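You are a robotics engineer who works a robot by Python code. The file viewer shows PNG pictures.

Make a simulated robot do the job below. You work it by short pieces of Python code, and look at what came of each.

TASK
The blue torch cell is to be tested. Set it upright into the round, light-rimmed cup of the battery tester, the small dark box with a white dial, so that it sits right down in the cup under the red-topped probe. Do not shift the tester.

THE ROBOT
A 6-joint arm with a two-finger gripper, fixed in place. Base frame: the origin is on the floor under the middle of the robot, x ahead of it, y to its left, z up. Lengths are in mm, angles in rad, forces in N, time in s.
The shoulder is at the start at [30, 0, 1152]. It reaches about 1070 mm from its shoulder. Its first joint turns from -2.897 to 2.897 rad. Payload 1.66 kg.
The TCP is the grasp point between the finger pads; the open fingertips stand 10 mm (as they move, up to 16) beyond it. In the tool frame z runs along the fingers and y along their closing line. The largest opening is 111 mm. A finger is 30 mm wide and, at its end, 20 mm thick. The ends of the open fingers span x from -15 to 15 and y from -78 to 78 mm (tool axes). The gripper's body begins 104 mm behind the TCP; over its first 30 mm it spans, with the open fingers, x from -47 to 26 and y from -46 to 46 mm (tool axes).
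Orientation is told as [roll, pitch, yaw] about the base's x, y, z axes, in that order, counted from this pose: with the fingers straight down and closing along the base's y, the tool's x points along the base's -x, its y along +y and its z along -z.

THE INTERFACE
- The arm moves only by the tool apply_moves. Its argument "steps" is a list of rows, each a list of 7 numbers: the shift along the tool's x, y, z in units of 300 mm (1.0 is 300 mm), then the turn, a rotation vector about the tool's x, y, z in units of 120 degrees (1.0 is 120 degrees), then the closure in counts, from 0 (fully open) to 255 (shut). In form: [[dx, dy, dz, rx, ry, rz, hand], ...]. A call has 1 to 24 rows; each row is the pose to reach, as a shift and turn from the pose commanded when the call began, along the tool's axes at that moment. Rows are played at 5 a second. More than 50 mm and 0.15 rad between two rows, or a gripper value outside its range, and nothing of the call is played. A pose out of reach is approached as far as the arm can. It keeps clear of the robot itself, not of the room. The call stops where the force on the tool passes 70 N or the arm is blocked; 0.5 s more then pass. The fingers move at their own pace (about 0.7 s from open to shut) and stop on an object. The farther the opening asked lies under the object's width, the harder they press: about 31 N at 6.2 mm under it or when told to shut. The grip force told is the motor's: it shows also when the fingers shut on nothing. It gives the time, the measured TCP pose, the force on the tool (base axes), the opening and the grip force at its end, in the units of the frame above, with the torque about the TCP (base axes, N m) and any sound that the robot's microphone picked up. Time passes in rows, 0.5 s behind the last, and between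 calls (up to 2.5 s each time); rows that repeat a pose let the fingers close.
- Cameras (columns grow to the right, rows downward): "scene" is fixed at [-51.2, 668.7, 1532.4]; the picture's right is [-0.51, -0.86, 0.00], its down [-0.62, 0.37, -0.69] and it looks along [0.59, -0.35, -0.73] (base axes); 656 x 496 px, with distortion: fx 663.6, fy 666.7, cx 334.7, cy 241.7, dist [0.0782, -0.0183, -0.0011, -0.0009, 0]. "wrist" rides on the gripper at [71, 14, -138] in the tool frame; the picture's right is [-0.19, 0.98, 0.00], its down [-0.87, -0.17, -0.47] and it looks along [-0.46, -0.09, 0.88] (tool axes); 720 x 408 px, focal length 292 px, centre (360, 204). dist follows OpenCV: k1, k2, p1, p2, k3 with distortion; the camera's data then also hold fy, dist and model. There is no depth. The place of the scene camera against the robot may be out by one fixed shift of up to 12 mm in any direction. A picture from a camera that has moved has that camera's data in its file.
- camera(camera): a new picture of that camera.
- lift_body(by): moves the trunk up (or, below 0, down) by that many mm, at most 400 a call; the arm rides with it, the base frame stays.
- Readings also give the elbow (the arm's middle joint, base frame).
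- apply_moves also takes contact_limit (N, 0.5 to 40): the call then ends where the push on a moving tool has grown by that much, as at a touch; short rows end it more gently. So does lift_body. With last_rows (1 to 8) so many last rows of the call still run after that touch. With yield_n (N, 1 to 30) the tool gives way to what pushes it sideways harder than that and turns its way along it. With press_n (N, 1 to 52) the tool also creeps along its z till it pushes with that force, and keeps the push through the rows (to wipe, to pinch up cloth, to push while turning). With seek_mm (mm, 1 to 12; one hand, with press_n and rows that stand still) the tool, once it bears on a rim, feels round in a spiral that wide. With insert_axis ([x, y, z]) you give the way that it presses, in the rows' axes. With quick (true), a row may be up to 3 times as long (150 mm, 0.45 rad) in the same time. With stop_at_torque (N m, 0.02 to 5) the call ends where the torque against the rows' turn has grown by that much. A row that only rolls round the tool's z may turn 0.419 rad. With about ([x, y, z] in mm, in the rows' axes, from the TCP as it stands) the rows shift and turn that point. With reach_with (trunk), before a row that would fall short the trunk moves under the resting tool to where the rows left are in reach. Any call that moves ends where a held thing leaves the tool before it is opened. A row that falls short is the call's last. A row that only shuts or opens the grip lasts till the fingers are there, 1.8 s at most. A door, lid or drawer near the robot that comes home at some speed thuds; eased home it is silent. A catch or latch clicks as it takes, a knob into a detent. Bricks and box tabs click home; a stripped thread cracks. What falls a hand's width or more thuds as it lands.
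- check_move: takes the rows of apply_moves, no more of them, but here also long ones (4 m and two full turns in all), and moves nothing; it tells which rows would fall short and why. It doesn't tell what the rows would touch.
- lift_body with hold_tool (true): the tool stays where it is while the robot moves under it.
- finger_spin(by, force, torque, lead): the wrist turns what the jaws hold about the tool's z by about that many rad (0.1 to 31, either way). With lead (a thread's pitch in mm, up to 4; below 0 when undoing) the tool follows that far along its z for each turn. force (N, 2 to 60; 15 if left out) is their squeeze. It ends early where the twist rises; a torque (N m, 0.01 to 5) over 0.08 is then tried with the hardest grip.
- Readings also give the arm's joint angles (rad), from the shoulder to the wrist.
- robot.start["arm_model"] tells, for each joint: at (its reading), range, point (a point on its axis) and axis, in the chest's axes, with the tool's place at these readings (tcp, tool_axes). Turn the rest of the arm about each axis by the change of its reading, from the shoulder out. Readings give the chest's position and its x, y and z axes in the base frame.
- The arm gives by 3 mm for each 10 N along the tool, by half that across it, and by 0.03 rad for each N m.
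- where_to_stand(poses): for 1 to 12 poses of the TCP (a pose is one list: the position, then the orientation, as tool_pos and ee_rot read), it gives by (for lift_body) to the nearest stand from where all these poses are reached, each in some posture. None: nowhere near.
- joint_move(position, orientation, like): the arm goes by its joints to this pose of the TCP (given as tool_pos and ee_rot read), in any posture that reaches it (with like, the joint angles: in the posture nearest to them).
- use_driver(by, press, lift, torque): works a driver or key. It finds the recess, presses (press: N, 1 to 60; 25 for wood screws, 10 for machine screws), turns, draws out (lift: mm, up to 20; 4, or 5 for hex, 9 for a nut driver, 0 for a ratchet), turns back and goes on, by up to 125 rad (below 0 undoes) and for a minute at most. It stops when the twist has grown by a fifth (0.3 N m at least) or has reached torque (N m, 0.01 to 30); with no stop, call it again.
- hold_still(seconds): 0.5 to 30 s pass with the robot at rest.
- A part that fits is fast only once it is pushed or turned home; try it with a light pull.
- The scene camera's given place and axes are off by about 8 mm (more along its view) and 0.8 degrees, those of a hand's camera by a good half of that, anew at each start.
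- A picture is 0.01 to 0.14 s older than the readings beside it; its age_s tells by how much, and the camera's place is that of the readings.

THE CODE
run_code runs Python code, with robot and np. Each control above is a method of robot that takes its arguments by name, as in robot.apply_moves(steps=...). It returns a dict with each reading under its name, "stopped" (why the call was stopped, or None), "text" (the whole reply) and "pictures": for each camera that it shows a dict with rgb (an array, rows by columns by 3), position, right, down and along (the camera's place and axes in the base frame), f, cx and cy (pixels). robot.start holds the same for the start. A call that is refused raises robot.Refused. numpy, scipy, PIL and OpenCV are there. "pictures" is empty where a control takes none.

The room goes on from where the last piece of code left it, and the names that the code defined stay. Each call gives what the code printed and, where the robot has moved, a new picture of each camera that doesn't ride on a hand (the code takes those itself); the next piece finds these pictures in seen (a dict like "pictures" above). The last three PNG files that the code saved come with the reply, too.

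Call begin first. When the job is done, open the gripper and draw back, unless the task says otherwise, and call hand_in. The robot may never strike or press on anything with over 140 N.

Request:
begin()

```text
The code runs in /workdir/runs/start0.
time_s: 0.0
tool_pos: [151.5, 458.4, 1121.8]
ee_rot: [0.0, 0.0, 0.001]
ft_force: [-0.3, 0.8, 0.1]
moment: [-0.03, -0.01, 0.02]
width: 110.7
grasp_force: 0.0
joint angles: [-1.312, 0.166, 0.0, 2.019, 0.0, 1.571, 1.311]
elbow: [49.2, 58.2, 1523.9]
trunk travel left (down, up): [-150.0, 440.0]
chest position: [0.1, 0.2, 1151.6]
chest axes: [[1.0, 0.0004, 0.0], [-0.0004, 1.0, 0.0], [0.0, 0.0, 1.0]]
at 0 s; pictures: scene
```

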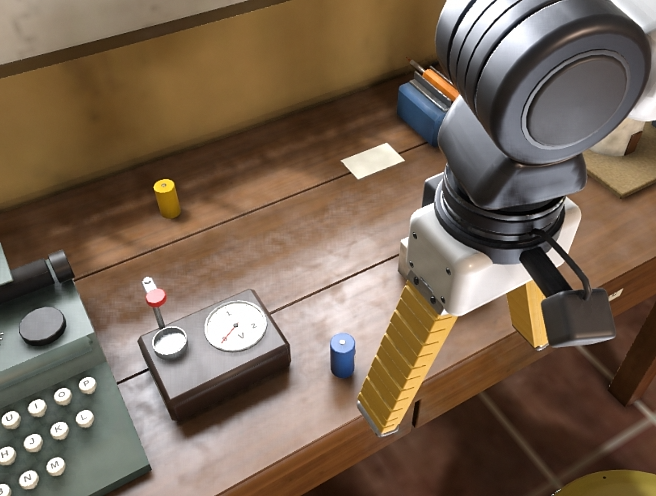

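```python
from PIL import Image
import json
s=robot.start
for k,v in s.items():
    if k!='pictures': print(k,':',v)
for k,p in s['pictures'].items():
    print(k,{a:(b if a!='rgb' else b.shape) for a,b in p.items()})
r=robot.camera(camera='wrist')
print(r['text'])
p=r['pictures']['wrist']
print({a:(b if a!='rgb' else b.shape) for a,b in p.items()})
Image.fromarray(p['rgb']).resize((1440,816),Image.LANCZOS).save('w0.png')
Image.fromarray(s['pictures']['scene']['rgb']).resize((1312,992),Image.LANCZOS).save('s0.png')
Image.fromarray(s['pictures']['scene']['rgb']).crop((110,250,390,440)).resize((1400,950),Image.LANCZOS).save('s0c.png')
```

```text
stopped : None
text : time_s: 0.0
tool_pos: [151.5, 458.4, 1121.8]
ee_rot: [0.0, 0.0, 0.001]
ft_force: [-0.3, 0.8, 0.1]
moment: [-0.03, -0.01, 0.02]
width: 110.7
grasp_force: 0.0
joint angles: [-1.312, 0.166, 0.0, 2.019, 0.0, 1.571, 1.311]
elbow: [49.2, 58.2, 1523.9]
trunk travel left (down, up): [-150.0, 440.0]
chest position: [0.1, 0.2, 1151.6]
chest axes: [[1.0, 0.0004, 0.0], [-0.0004, 1.0, 0.0], [0.0, 0.0, 1.0]]
time_s : 0.0
tool_pos : [151.5, 458.4, 1121.8]
ee_rot : [0.0, 0.0, 0.001]
ft_force : [-0.3, 0.8, 0.1]
moment : [-0.03, -0.01, 0.02]
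width : 110.7
grasp_force : 0.0
joint angles : [-1.312, 0.166, 0.0, 2.019, 0.0, 1.571, 1.311]
elbow : [49.2, 58.2, 1523.9]
trunk travel left (down, up) : [-150.0, 440.0]
chest position : [0.1, 0.2, 1151.6]
chest axes : [[1.0, 0.0004, 0.0], [-0.0004, 1.0, 0.0], [0.0, 0.0, 1.0]]
arm_model : {'at': [-1.31161, 0.1665, 0.0, 2.01952, 0.0, 1.5708, 1.31127], 'range': [[-2.86234, 2.86234], [-0.90757, 1.46608], [0.0, 0.0], [0.48869, 2.9147], [-2.86234, 2.86234], [-2.00713, 2.00713], [-3.00197, 3.00197]], 'point': [[30.0, 0.0, -167.5], [30.0, 0.0, 0.0], [34.8, 18.0, 110.8], [45.9, 60.0, 369.2], [125.7, 361.0, 219.3], [151.3, 457.6, 219.3], [151.3, 457.6, 154.3]], 'axis': [[0.0, 0.0, -1.0], [0.0, 0.0, 0.0], [0.0, 0.0, 0.0], [0.0, 0.0, 0.0], [0.2563, 0.9666, 0.0], [-0.9666, 0.2563, 0.0], [0.0001, 0.0, -1.0]], 'slides': [False, False, False, False, False, False, False], 'tcp': [151.3, 457.6, -30.6], 'tool_axes': [[-1.0, -0.0004, -0.0001], [-0.0004, 1.0, 0.0], [0.0001, 0.0, -1.0]]}
scene {'position': array([ -51.2,  668.7, 1532.4]), 'right': array([-0.5142, -0.8577,  0.    ]), 'down': array([-0.6236,  0.3739, -0.6865]), 'along': array([ 0.5888, -0.353 , -0.7271]), 'f': 663.6, 'cx': 334.7, 'cy': 241.7, 'fy': 666.7, 'dist': array([ 0.0782, -0.0183, -0.0011, -0.0009,  0.    ]), 'model': 'radial', 'age_s': 0.083, 'rgb': (496, 656, 3)}
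wrist {'position': array([  79.8,  471.7, 1262.6]), 'right': array([ 1.892e-01,  9.820e-01, -7.000e-04]), 'down': array([ 0.8659, -0.1666,  0.4716]), 'along': array([ 0.463 , -0.0898, -0.8818]), 'f': 291.5, 'cx': 360.0, 'cy': 204.0, 'age_s': 0.114, 'rgb': (408, 720, 3)}
taken
{'position': array([  79.8,  471.7, 1262.6]), 'right': array([ 1.892e-01,  9.820e-01, -7.000e-04]), 'down': array([ 0.8659, -0.1666,  0.4716]), 'along': array([ 0.463 , -0.0898, -0.8818]), 'f': 291.5, 'cx': 360.0, 'cy': 204.0, 'age_s': 0.114, 'rgb': (408, 720, 3)}
at 0 s; pictures: w0.png, s0.png, s0c.png
```

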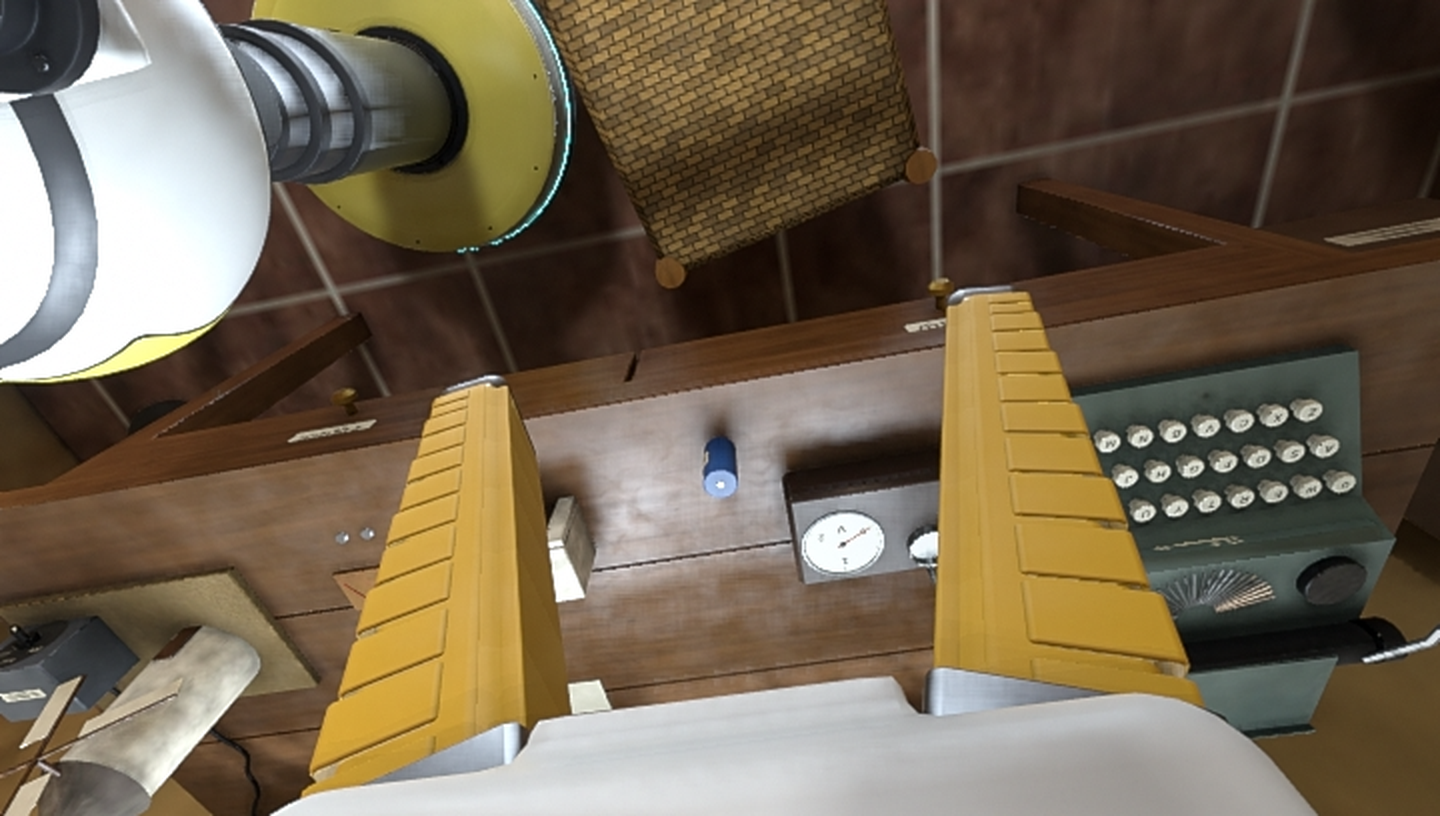

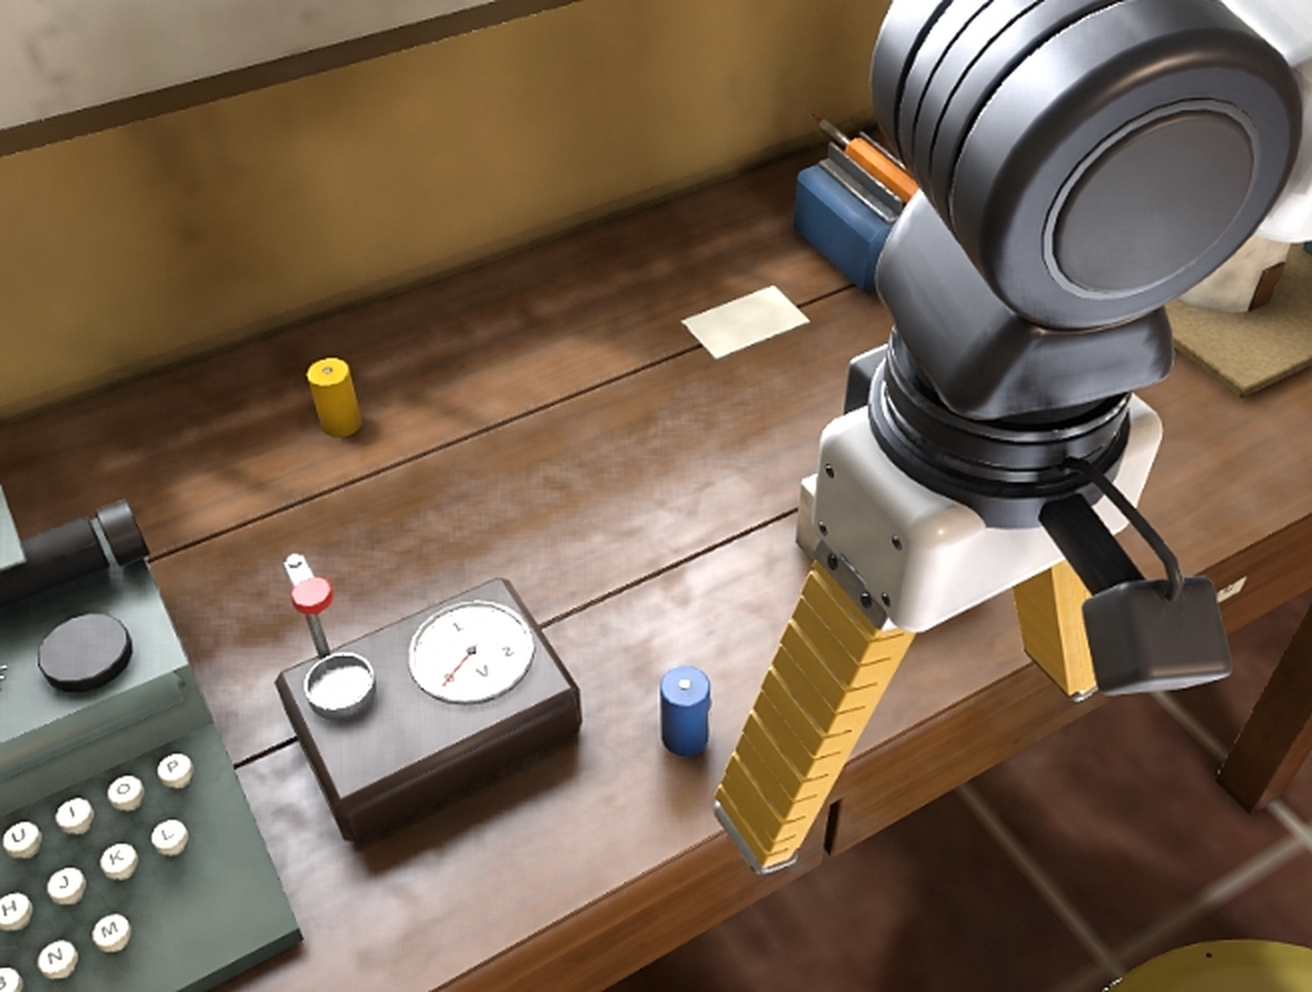

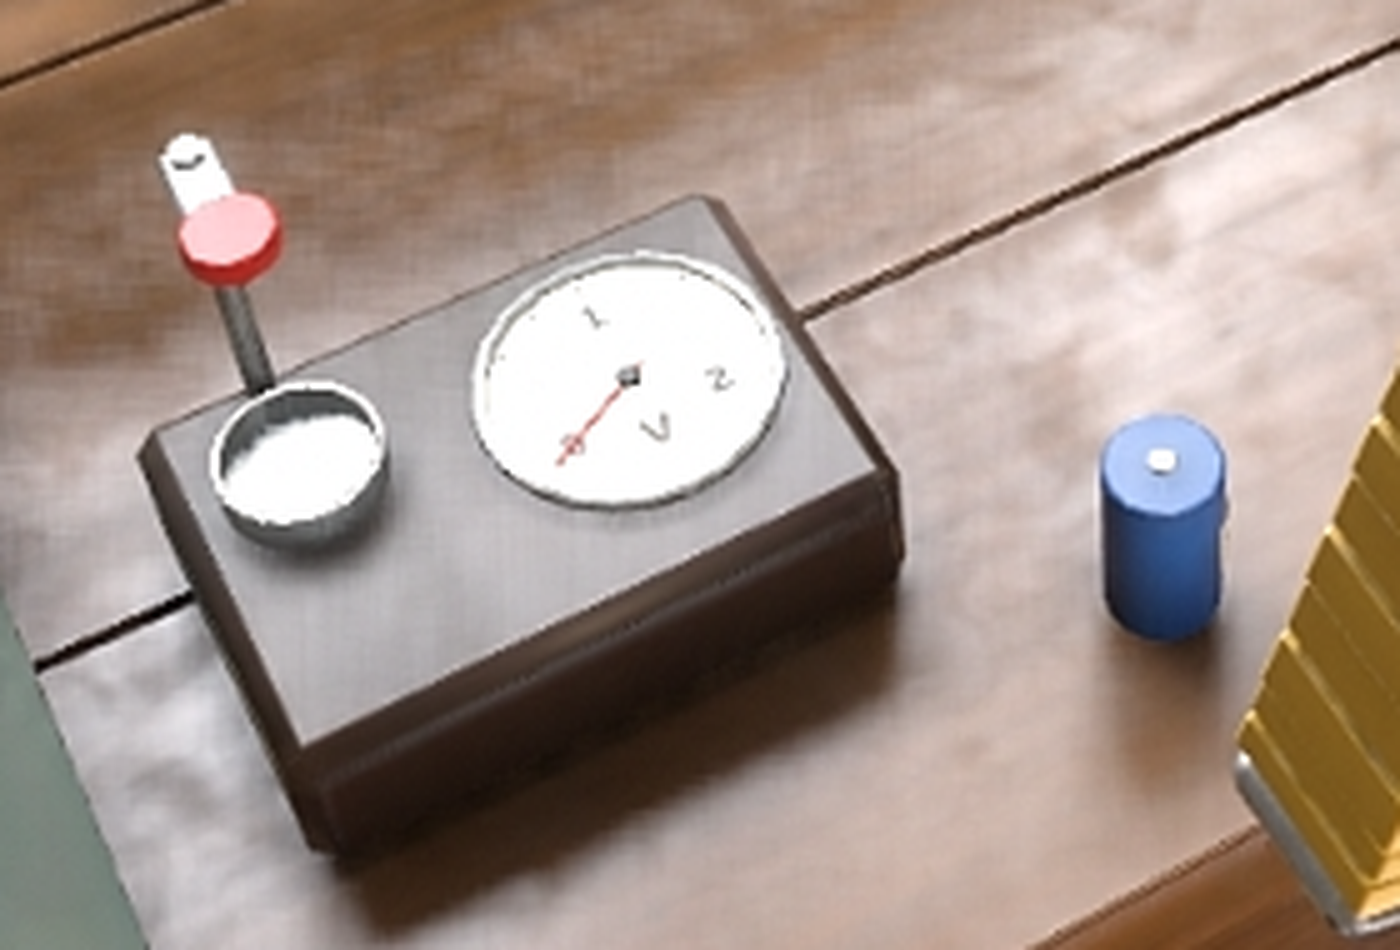

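```python
import cv2
from scipy.spatial.transform import Rotation as Rot
from scipy.optimize import least_squares
def K(p):
    return np.array([[p['f'],0,p['cx']],[0,p.get('fy',p['f']),p['cy']],[0,0,1.]])
def Rc(p):
    M=np.array([p['right'],p['down'],p['along']],float)
    u,_,vt=np.linalg.svd(M); return u@vt
def ray(p,u,v):
    d=np.array(p.get('dist',np.zeros(5)),float)
    x=cv2.undistortPoints(np.array([[[u,v]]],float),K(p),d)[0,0]
    w=Rc(p).T@np.array([x[0],x[1],1.]); return w/np.linalg.norm(w)
def proj(p,X):
    X=np.atleast_2d(np.array(X,float))
    c=(X-p['position'])@Rc(p).T
    d=np.array(p.get('dist',np.zeros(5)),float)
    return cv2.projectPoints(c,np.zeros(3),np.zeros(3),K(p),d)[0][:,0]
def onz(p,u,v,z):
    d=ray(p,u,v); t=(z-p['position'][2])/d[2]; return p['position']+t*d
def tri(obs):
    A=np.zeros((3,3));b=np.zeros(3)
    for p,u,v in obs:
        d=ray(p,u,v);M=np.eye(3)-np.outer(d,d);A+=M;b+=M@p['position']
    X=np.linalg.solve(A,b)
    return X,[np.round(proj(p,X)[0]-[u,v],1) for p,u,v in obs]
S0=s['pictures']['scene'];W0=p
print('cell top',tri([(S0,342,342),(W0,360,242)]))
print('dial',tri([(S0,235.5,325),(W0,421.3,271.7)]))
print('corner',tri([(S0,285.5,342.5),(W0,396,251)]))
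np.set_printoptions(precision=2,suppress=True)
```

```text
cell top (array([344.26141532, 421.99373462, 874.43162292]), [array([-0.4, -6. ]), array([ 0.9, -4.3])])
dial (array([449.36110649, 515.45227014, 849.23059444]), [array([ 0.1, -4.6]), array([ 0.7, -3.1])])
corner (array([388.79458038, 475.99785975, 856.12312067]), [array([-0.3, -4.7]), array([ 0.6, -3.3])])
at 0 s; pictures: none, as the robot has not moved
```

```python
R0=np.diag([-1.,1,-1])
def e2R(e): return Rot.from_euler('xyz',e).as_matrix()@R0
def R2e(R): return Rot.from_matrix(R@R0.T).as_euler('xyz')
st={'last':s,'hand':0}
def pose():
    r=st['last']; return np.array(r['tool_pos'],float),e2R(r['ee_rot'])
def brief(r):
    print('t',r['time_s'],'pos',r['tool_pos'],'rot',r['ee_rot'],'F',r['ft_force'],'M',r['moment'],'w',r['width'],'gf',r['grasp_force'],'stop',r['stopped'])
def rows_to(P,R,hand,step=30,astep=0.12,base=None,nmin=1):
    P0,Rr=base if base is not None else pose()
    d=Rr.T@(np.array(P,float)-P0); rv=Rot.from_matrix(Rr.T@R).as_rotvec()
    n=int(max(nmin,np.ceil(np.linalg.norm(d)/step),np.ceil(np.linalg.norm(rv)/astep)))
    return [list(d*(i/n)/300)+list(rv*(i/n)/np.radians(120))+[hand] for i in range(1,n+1)]
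def go(P,R=None,hand=None,step=30,astep=0.12,verbose=True,hold=1,**kw):
    if R is None: R=pose()[1]
    if hand is None: hand=st['hand']
    st['hand']=hand
    for it in range(8):
        rows=rows_to(P,R,hand,step,astep)
        last=len(rows)<=24-hold
        rows=rows[:24-hold]
        if last: rows+= [rows[-1]]*hold
        r=robot.apply_moves(steps=[[float(x) for x in q[:6]]+[int(q[6])] for q in rows],**kw)
        st['last']=r
        if r['stopped'] or last: break
    if verbose: brief(r)
    return r
shots={}
def snap(name,cam='wrist',scale=2,save=True):
    r=robot.camera(camera=cam); p=r['pictures'][cam]
    p=dict(p); p['tool']=pose(); shots[name]=p
    if save:
        im=Image.fromarray(p['rgb']); im.resize((im.width*scale,im.height*scale),Image.LANCZOS).save(name+'.png')
    return p
def crop(p,box,scale,name):
    im=Image.fromarray(p['rgb']).crop(box); im.resize((im.width*scale,im.height*scale),Image.BICUBIC).save(name+'.png')
W0['tool']=pose(); shots['w0']=W0
r=go([380,560,1060],e2R([0,0,0]))
print(r['text']); print(r['pictures'].keys())
snap('w1');
```

```text
t 2.4 pos [379.5, 558.1, 1058.8] rot [0.0, 0.002, 0.001] F [0.4, 0.0, 0.2] M [0.01, 0.0, -0.01] w 110.7 gf 0.3 stop None
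time_s: 2.4
tool_pos: [379.5, 558.1, 1058.8]
ee_rot: [0.0, 0.002, 0.001]
ft_force: [0.4, 0.0, 0.2]
moment: [0.01, 0.0, -0.01]
width: 110.7
grasp_force: 0.3
joint angles: [-1.011, 0.695, 0.0, 1.96, 0.002, 1.573, 1.011]
elbow: [156.3, 203.0, 1441.7]
joints allow a turn about the tool's z of: [1.92, -4.014]
trunk travel left (down, up): [-150.0, 440.0]
chest position: [0.0, -0.0, 1151.6]
chest axes: [[1.0, 0.0, 0.0001], [0.0, 1.0, 0.0002], [-0.0001, -0.0002, 1.0]]
dict_keys([])
at 2 s; pictures: scene, w1.png
```

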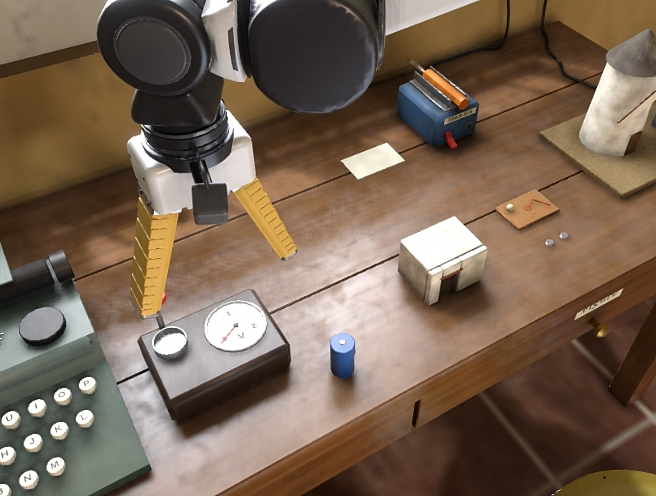

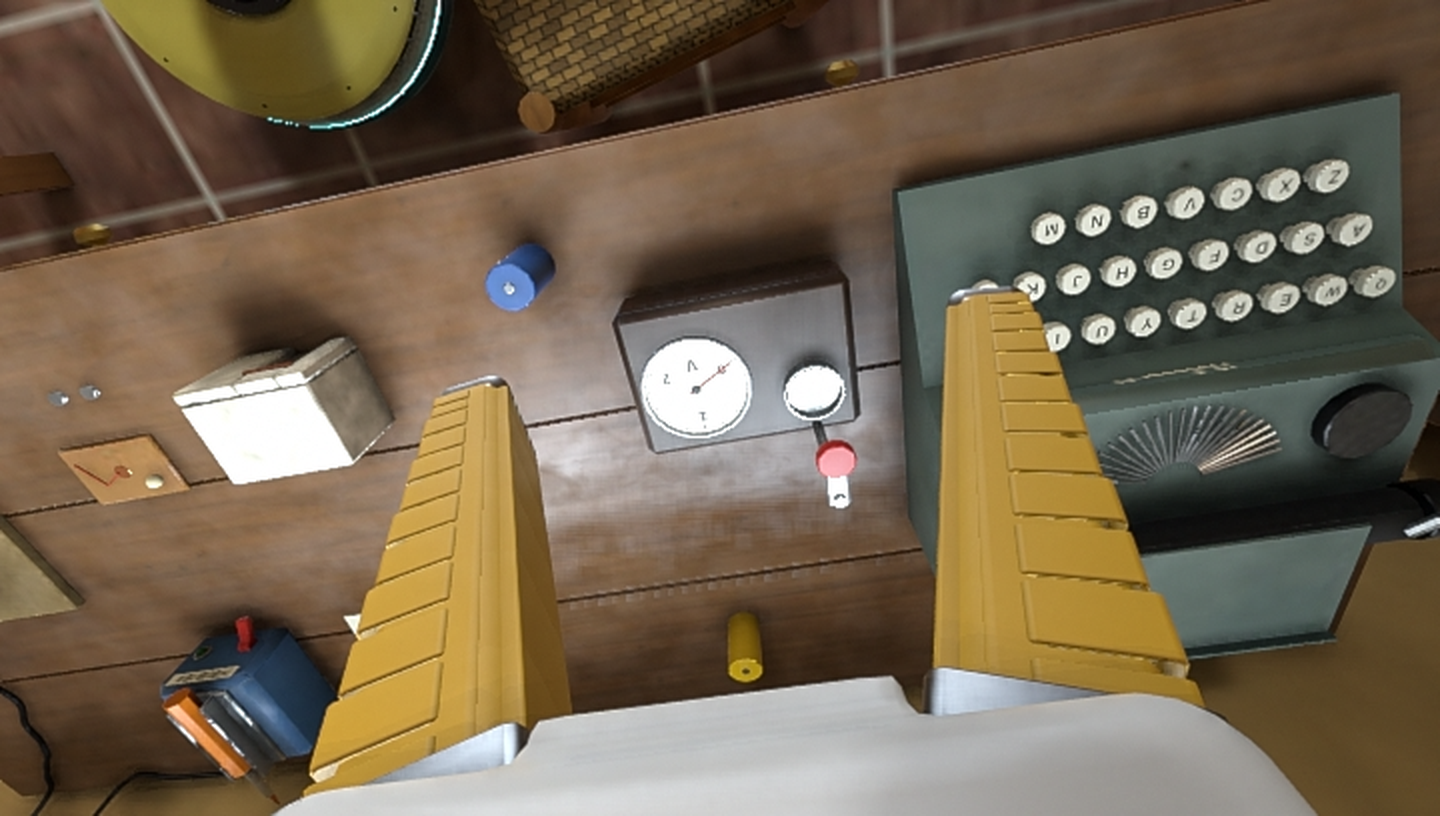

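```python
W1=shots['w1']
print(W1['position'])
print('cell top',tri([(W1,254.5,144),(W0,360,242)]))
print('dial',tri([(W1,348,194.7),(W0,421.3,271.7)]))
print('cell top',tri([(W1,254.5,144),(S0,342,342)]))
print('dial',tri([(W1,348,194.7),(S0,235.5,325)]))
print('red',tri([(W1,418,229.5),(S0,155.5,296)]))
print('cup',tri([(W1,407,196),(S0,169.5,340.3)]))
print('post top',tri([(W1,419.5,249),(S0,147,280)]))
crop(W1,(290,110,450,270),6,'w1c')
```

```text
[ 308.4  573.7 1199. ]
cell top (array([394.06, 411.51, 813.89]), [array([-0.5,  0.5]), array([ 0.4, -0.4])])
dial (array([497.1 , 518.52, 804.14]), [array([-0.3,  0.3]), array([ 0.2, -0.2])])
cell top (array([407.7 , 383.77, 752.3 ]), [array([-1.6,  0.7]), array([-1.4,  1.4])])
dial (array([524.64, 502.37, 739.9 ]), [array([-4.7, -0.6]), array([-5.7,  1. ])])
red (array([495.95, 599.61, 911.35]), [array([-5.6, -6.2]), array([-6.7, -4.5])])
cup (array([511.14, 599.32, 798.  ]), [array([-5.5, -3.7]), array([-7.3, -2.4])])
post top (array([516.53, 599.15, 920.82]), [array([-4.3, -6.5]), array([-5.5, -5.1])])
at 2 s; pictures: w1c.png
```

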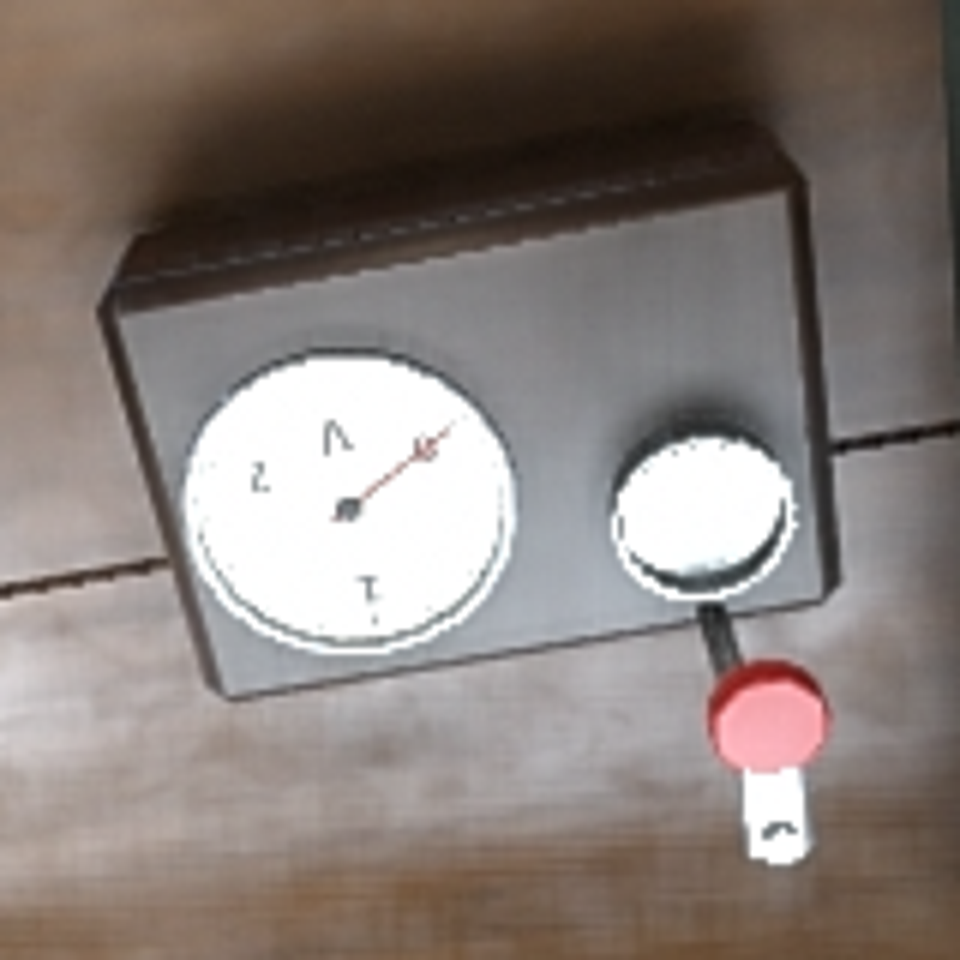

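```python
go([480,540,1020],e2R([0,0,0]),hold=3); snap('w2')
go([440,500,1020],e2R([0,0,np.pi/4]),hold=0,verbose=False)
go([440,480,1000],e2R([0,0,np.pi/2]),hold=3); snap('w3')
```

```text
t 4.0 pos [478.9, 541.1, 1020.9] rot [0.0, 0.0, 0.001] F [0.3, 0.0, -0.4] M [0.01, -0.01, 0.01] w 110.7 gf 0.0 stop None
t 8.0 pos [439.1, 481.6, 1001.6] rot [-0.004, -0.006, 1.575] F [-0.2, 0.3, 0.6] M [0.0, -0.01, -0.02] w 110.7 gf 0.1 stop None
at 8 s; pictures: scene, w2.png, w3.png
```

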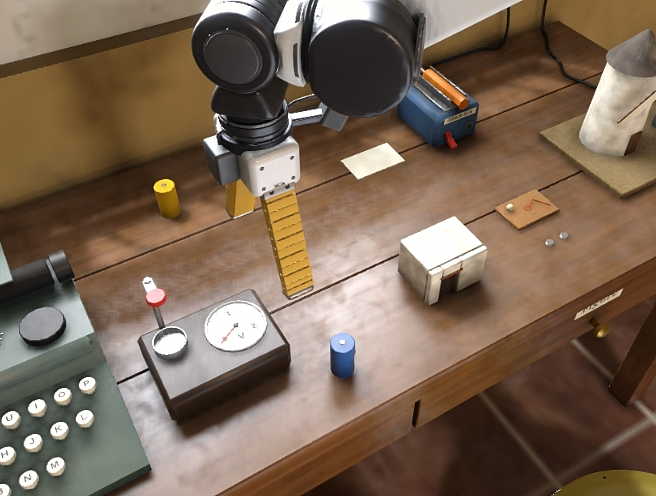

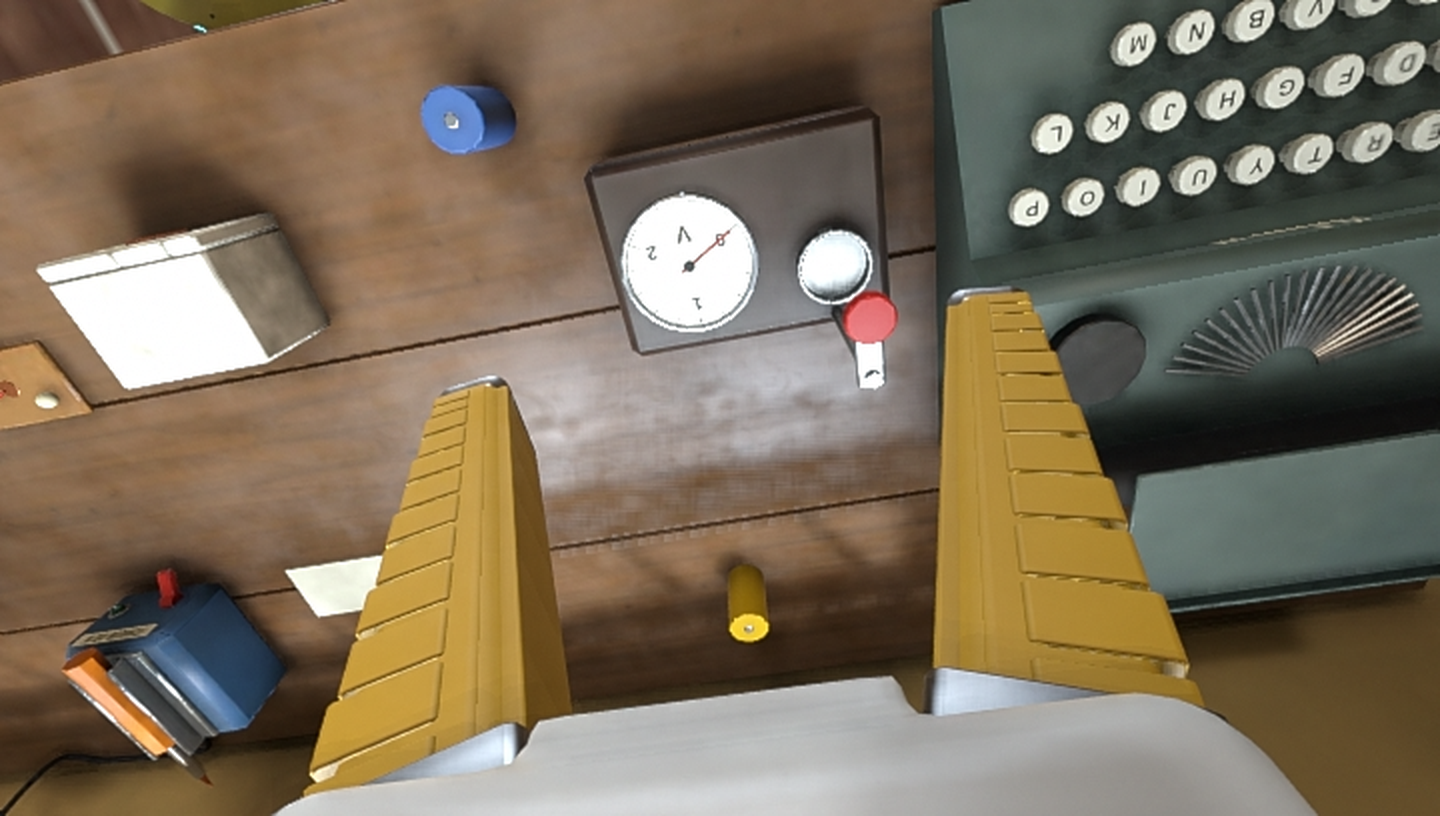

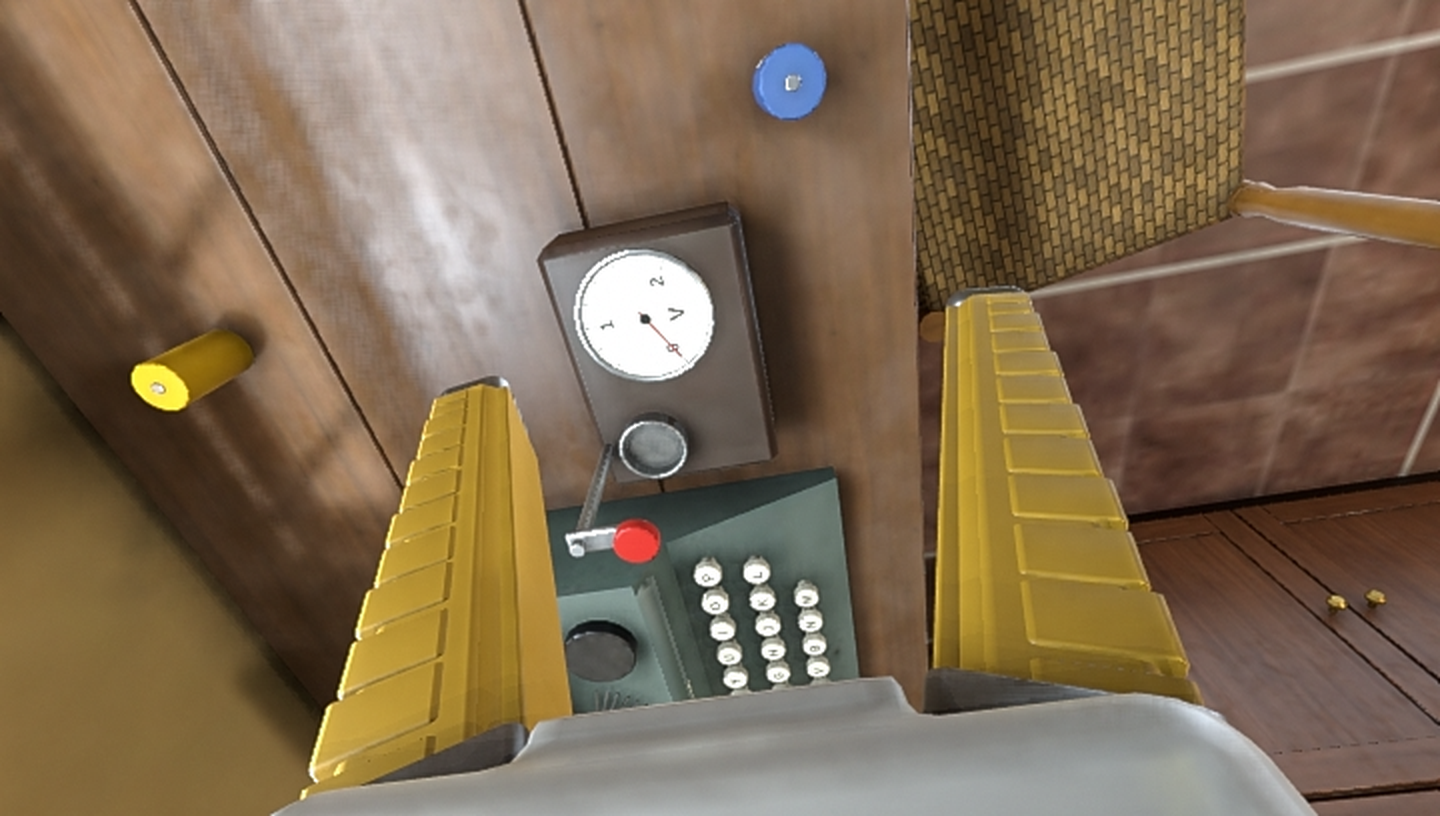

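```python
W2=shots['w2'];W3=shots['w3']
print('cell top',tri([(W1,254.5,144),(W0,360,242),(W2,225.7,60.3),(W3,396.3,41.3)]))
print('dial',tri([(W1,347.7,194.4),(W0,421.3,271.7),(W2,344.5,133),(W3,322.3,159.3)]))
print('red',tri([(W1,418,229.5),(W2,435,158.5),(W3,318.3,271)]))
print('cup',tri([(W1,407,196),(W2,417.3,133.2),(W3,326.7,224)]))
print('post',tri([(W1,419.5,249),(W2,436,189),(W3,288.5,274.5)]))
print('yellow',tri([(W1,372.5,335.5),(W2,374,314),(W3,79,194)]))
print('chair', tri([(W0,335,136),(W1,268,56)]))
crop(W3,(260,180,380,300),8,'w3c')
```

```text
cell top (array([391.23, 412.44, 817.8 ]), [array([-1.5, -0.8]), array([ 0.6, -0.5]), array([-1.3, -0.3]), array([-2.4,  2.2])])
dial (array([492.94, 518.38, 808.35]), [array([-0.8, -0.6]), array([ 0.4, -0.4]), array([-0.7, -0. ]), array([-1.2,  1.2])])
red (array([507.52, 605.1 , 906.29]), [array([-0.6, -1.1]), array([-0.1, -0.3]), array([-1.2,  1.1])])
cup (array([508.26, 604.78, 814.78]), [array([-0.6, -1.1]), array([-0.2, -0. ]), array([-1.,  1.])])
post (array([539.67, 604.6 , 904.19]), [array([-0.3, -0.1]), array([ 0.2, -0.4]), array([-0.4,  0.3])])
yellow (array([804.11, 502.86, 812.85]), [array([-0.3, -0.5]), array([0.2, 0.4]), array([-0.2,  0.2])])
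chair (array([283.89, 359.25, 434.75]), [array([ 0.1, -0.1]), array([-0.1,  0.1])])
at 8 s; pictures: w3c.png
```

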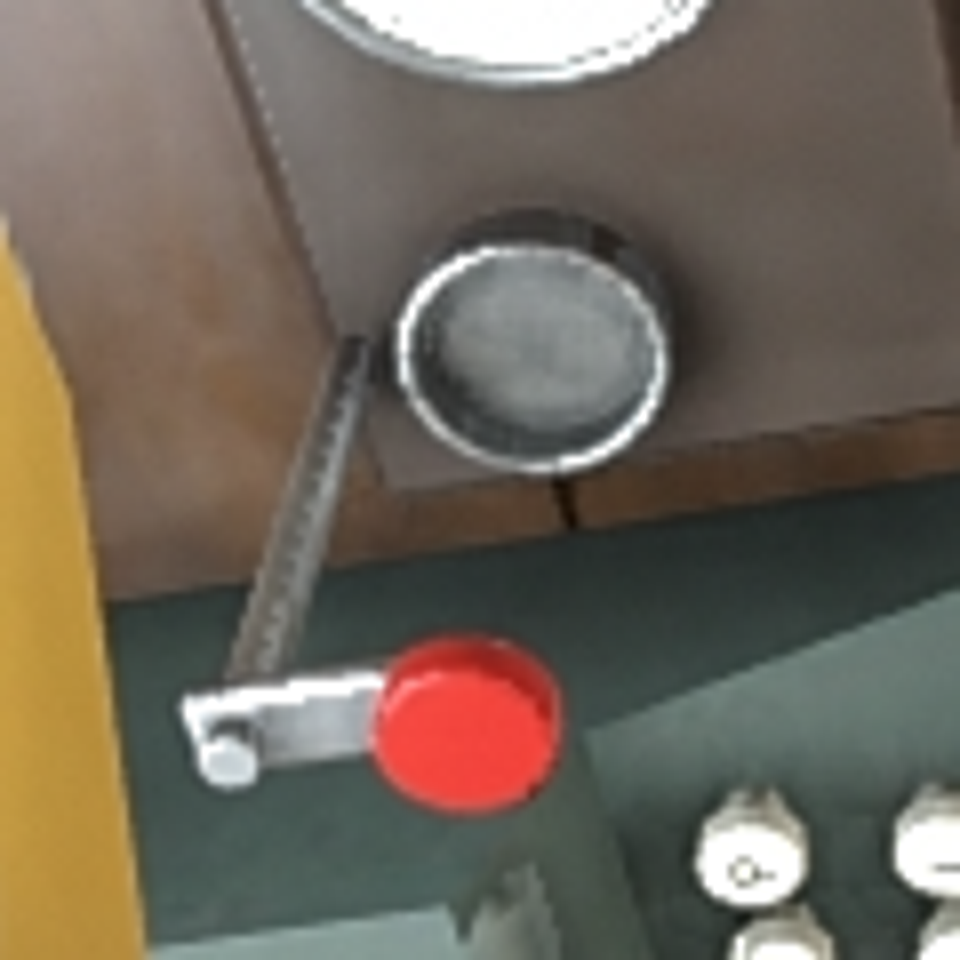

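```python
def chk(P,R):
    rows=rows_to(P,R,st['hand'],step=40,astep=0.14)[:24]
    r=robot.check_move(steps=[[float(x) for x in q[:6]]+[int(q[6])] for q in rows])
    print(r['text'])
chk([500,500,930],e2R([0,-np.radians(55),np.pi/2]))
```

```text
every row is in reach
at 8 s; pictures: scene
```

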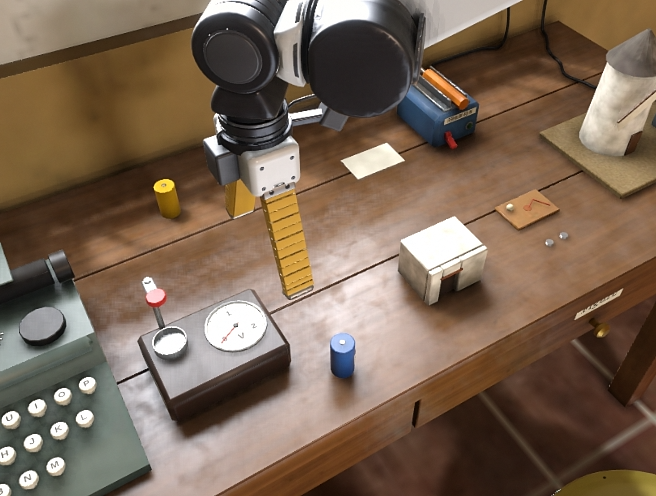

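```python
r=go([500,500,930],e2R([0,-np.radians(55),np.pi/2]),hold=3,astep=0.1); print(r['text']); snap('w4');
```

```text
t 10.7 pos [500.7, 498.2, 929.3] rot [0.011, -0.952, 1.555] F [0.6, 0.1, -0.3] M [0.05, 0.0, -0.01] w 110.7 gf 0.0 stop None
time_s: 10.7
tool_pos: [500.7, 498.2, 929.3]
ee_rot: [0.011, -0.952, 1.555]
ft_force: [0.6, 0.1, -0.3]
mean force: [0.02, 0.41, 0.07]
moment: [0.05, 0.0, -0.01]
width: 110.7
grasp_force: 0.0
joint angles: [-0.562, 0.913, 0.0, 2.667, 0.873, 1.119, -1.211]
elbow: [281.9, 156.5, 1381.8]
joints allow a turn about the tool's z of: [4.189, -1.745]
trunk travel left (down, up): [-150.0, 440.0]
chest position: [0.2, 0.2, 1151.6]
chest axes: [[1.0, 0.0, -0.0001], [0.0, 1.0, 0.0], [0.0001, 0.0, 1.0]]
at 11 s; pictures: scene, w4.png
```

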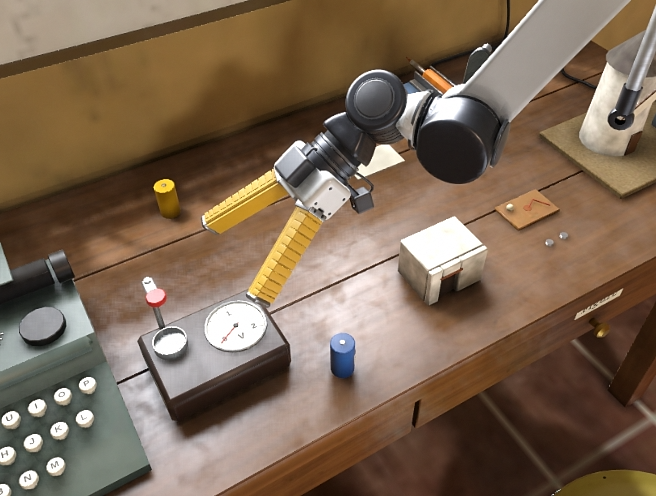

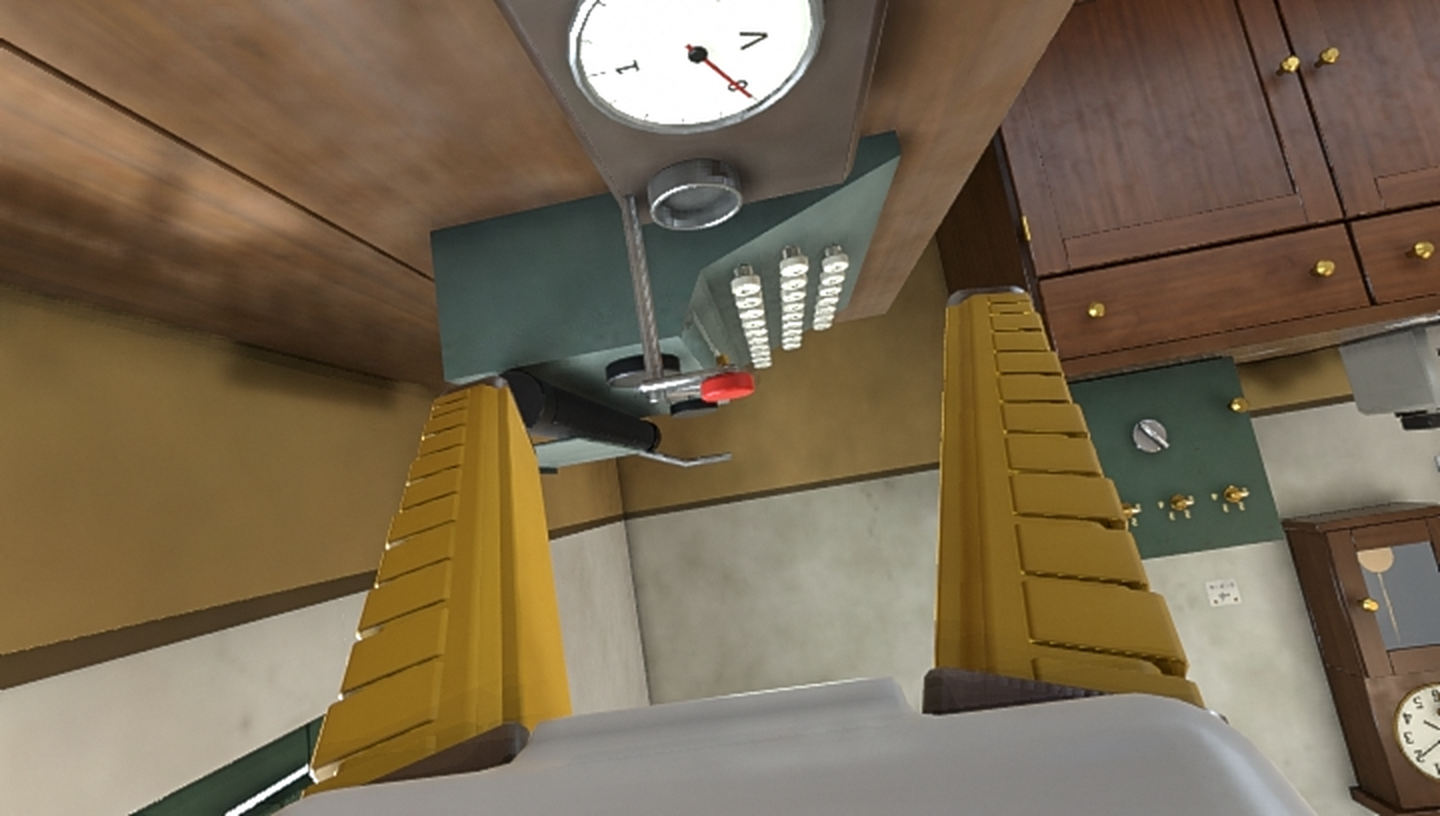

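```python
r=go([505,560,885],e2R([0,-np.radians(60),np.pi/2]),hold=3,step=15,astep=0.1); print(r['joint angles']); W5=snap('w5'); W4=shots['w4']
print(W5['position'])
def cropr(p,box,scale,name):
    crop(p,box,scale,name)
crop(W4,(280,60,420,220),6,'w4c')
```

```text
t 12.7 pos [503.3, 562.5, 884.4] rot [-0.008, -1.047, 1.585] F [0.4, 0.0, 0.1] M [-0.01, -0.01, -0.02] w 110.7 gf 0.1 stop None
[-0.63, 1.107, 0.0, 2.686, 0.951, 1.037, -1.227]
[490.4 407.7 894.4]
at 13 s; pictures: scene, w5.png, w4c.png
```

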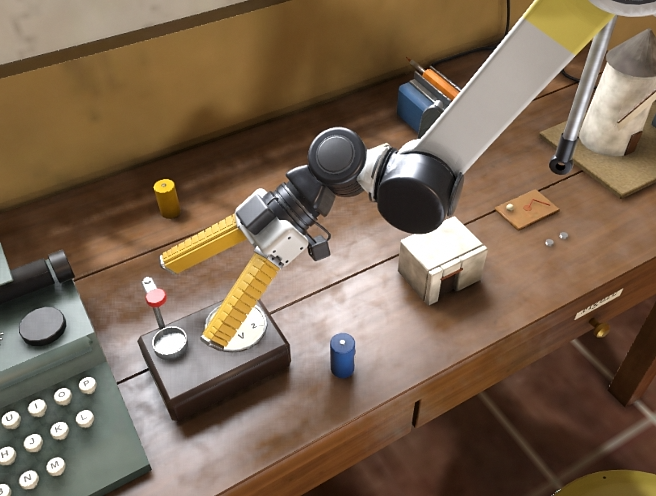

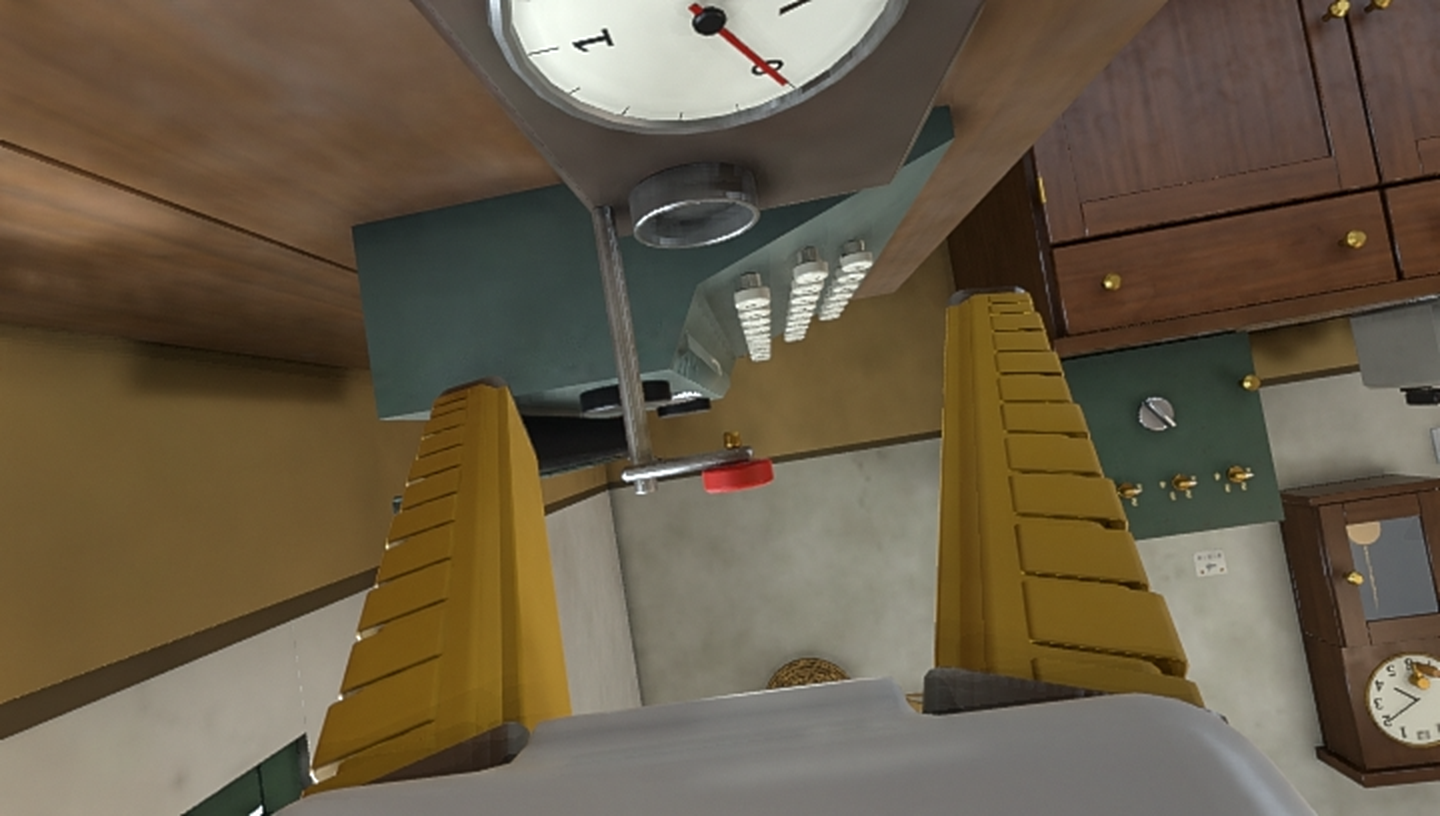

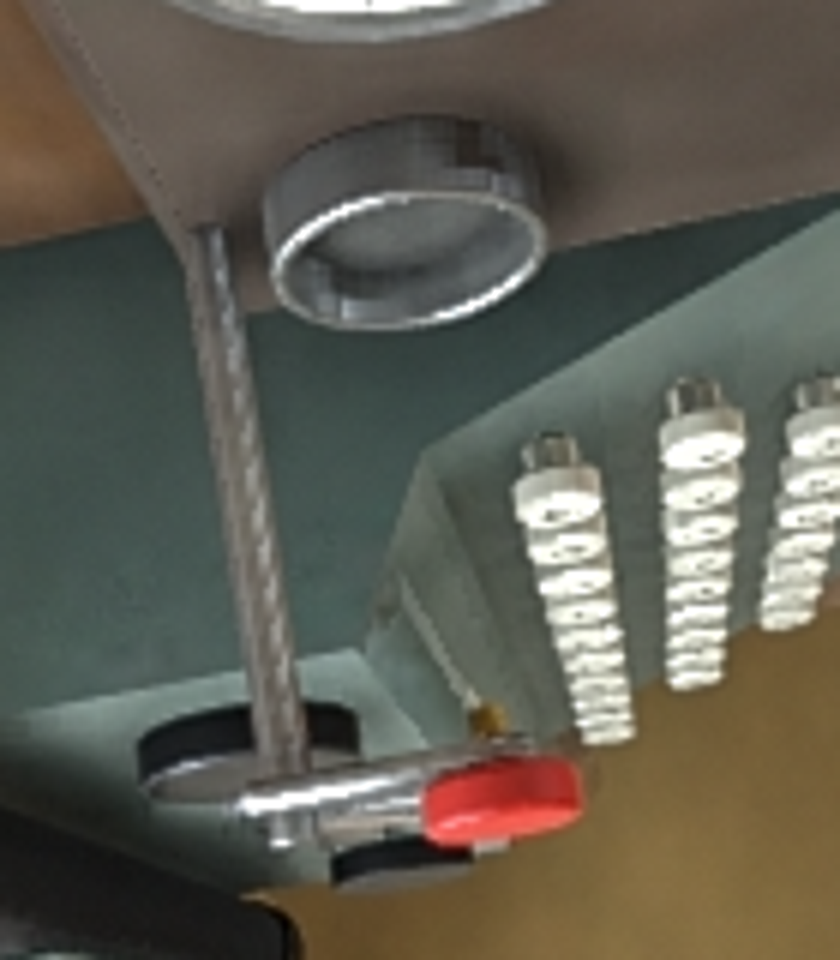

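```python
crop(W5,(285,70,405,260),6,'w5c')
r=go([500,490,950],e2R([0,-np.radians(55),np.pi/2]),hold=0,step=20)
r=go([500,490,950],e2R([0,-np.radians(55),np.pi/2]),hand=178,hold=6)
snap('w6');
p=snap('s1','scene',save=False); crop(p,(180,100,420,300),5,'s1c')
```

```text
t 14.2 pos [500.7, 488.5, 949.9] rot [-0.006, -0.965, 1.566] F [0.2, 0.4, 0.3] M [-0.02, 0.03, -0.01] w 110.7 gf 0.2 stop None
t 15.6 pos [499.4, 490.4, 950.4] rot [0.0, -0.961, 1.578] F [-0.8, -0.3, 0.1] M [0.01, 0.03, -0.01] w 33.5 gf 1.8 stop None
at 16 s; pictures: scene, w5c.png, w6.png, s1c.png
```

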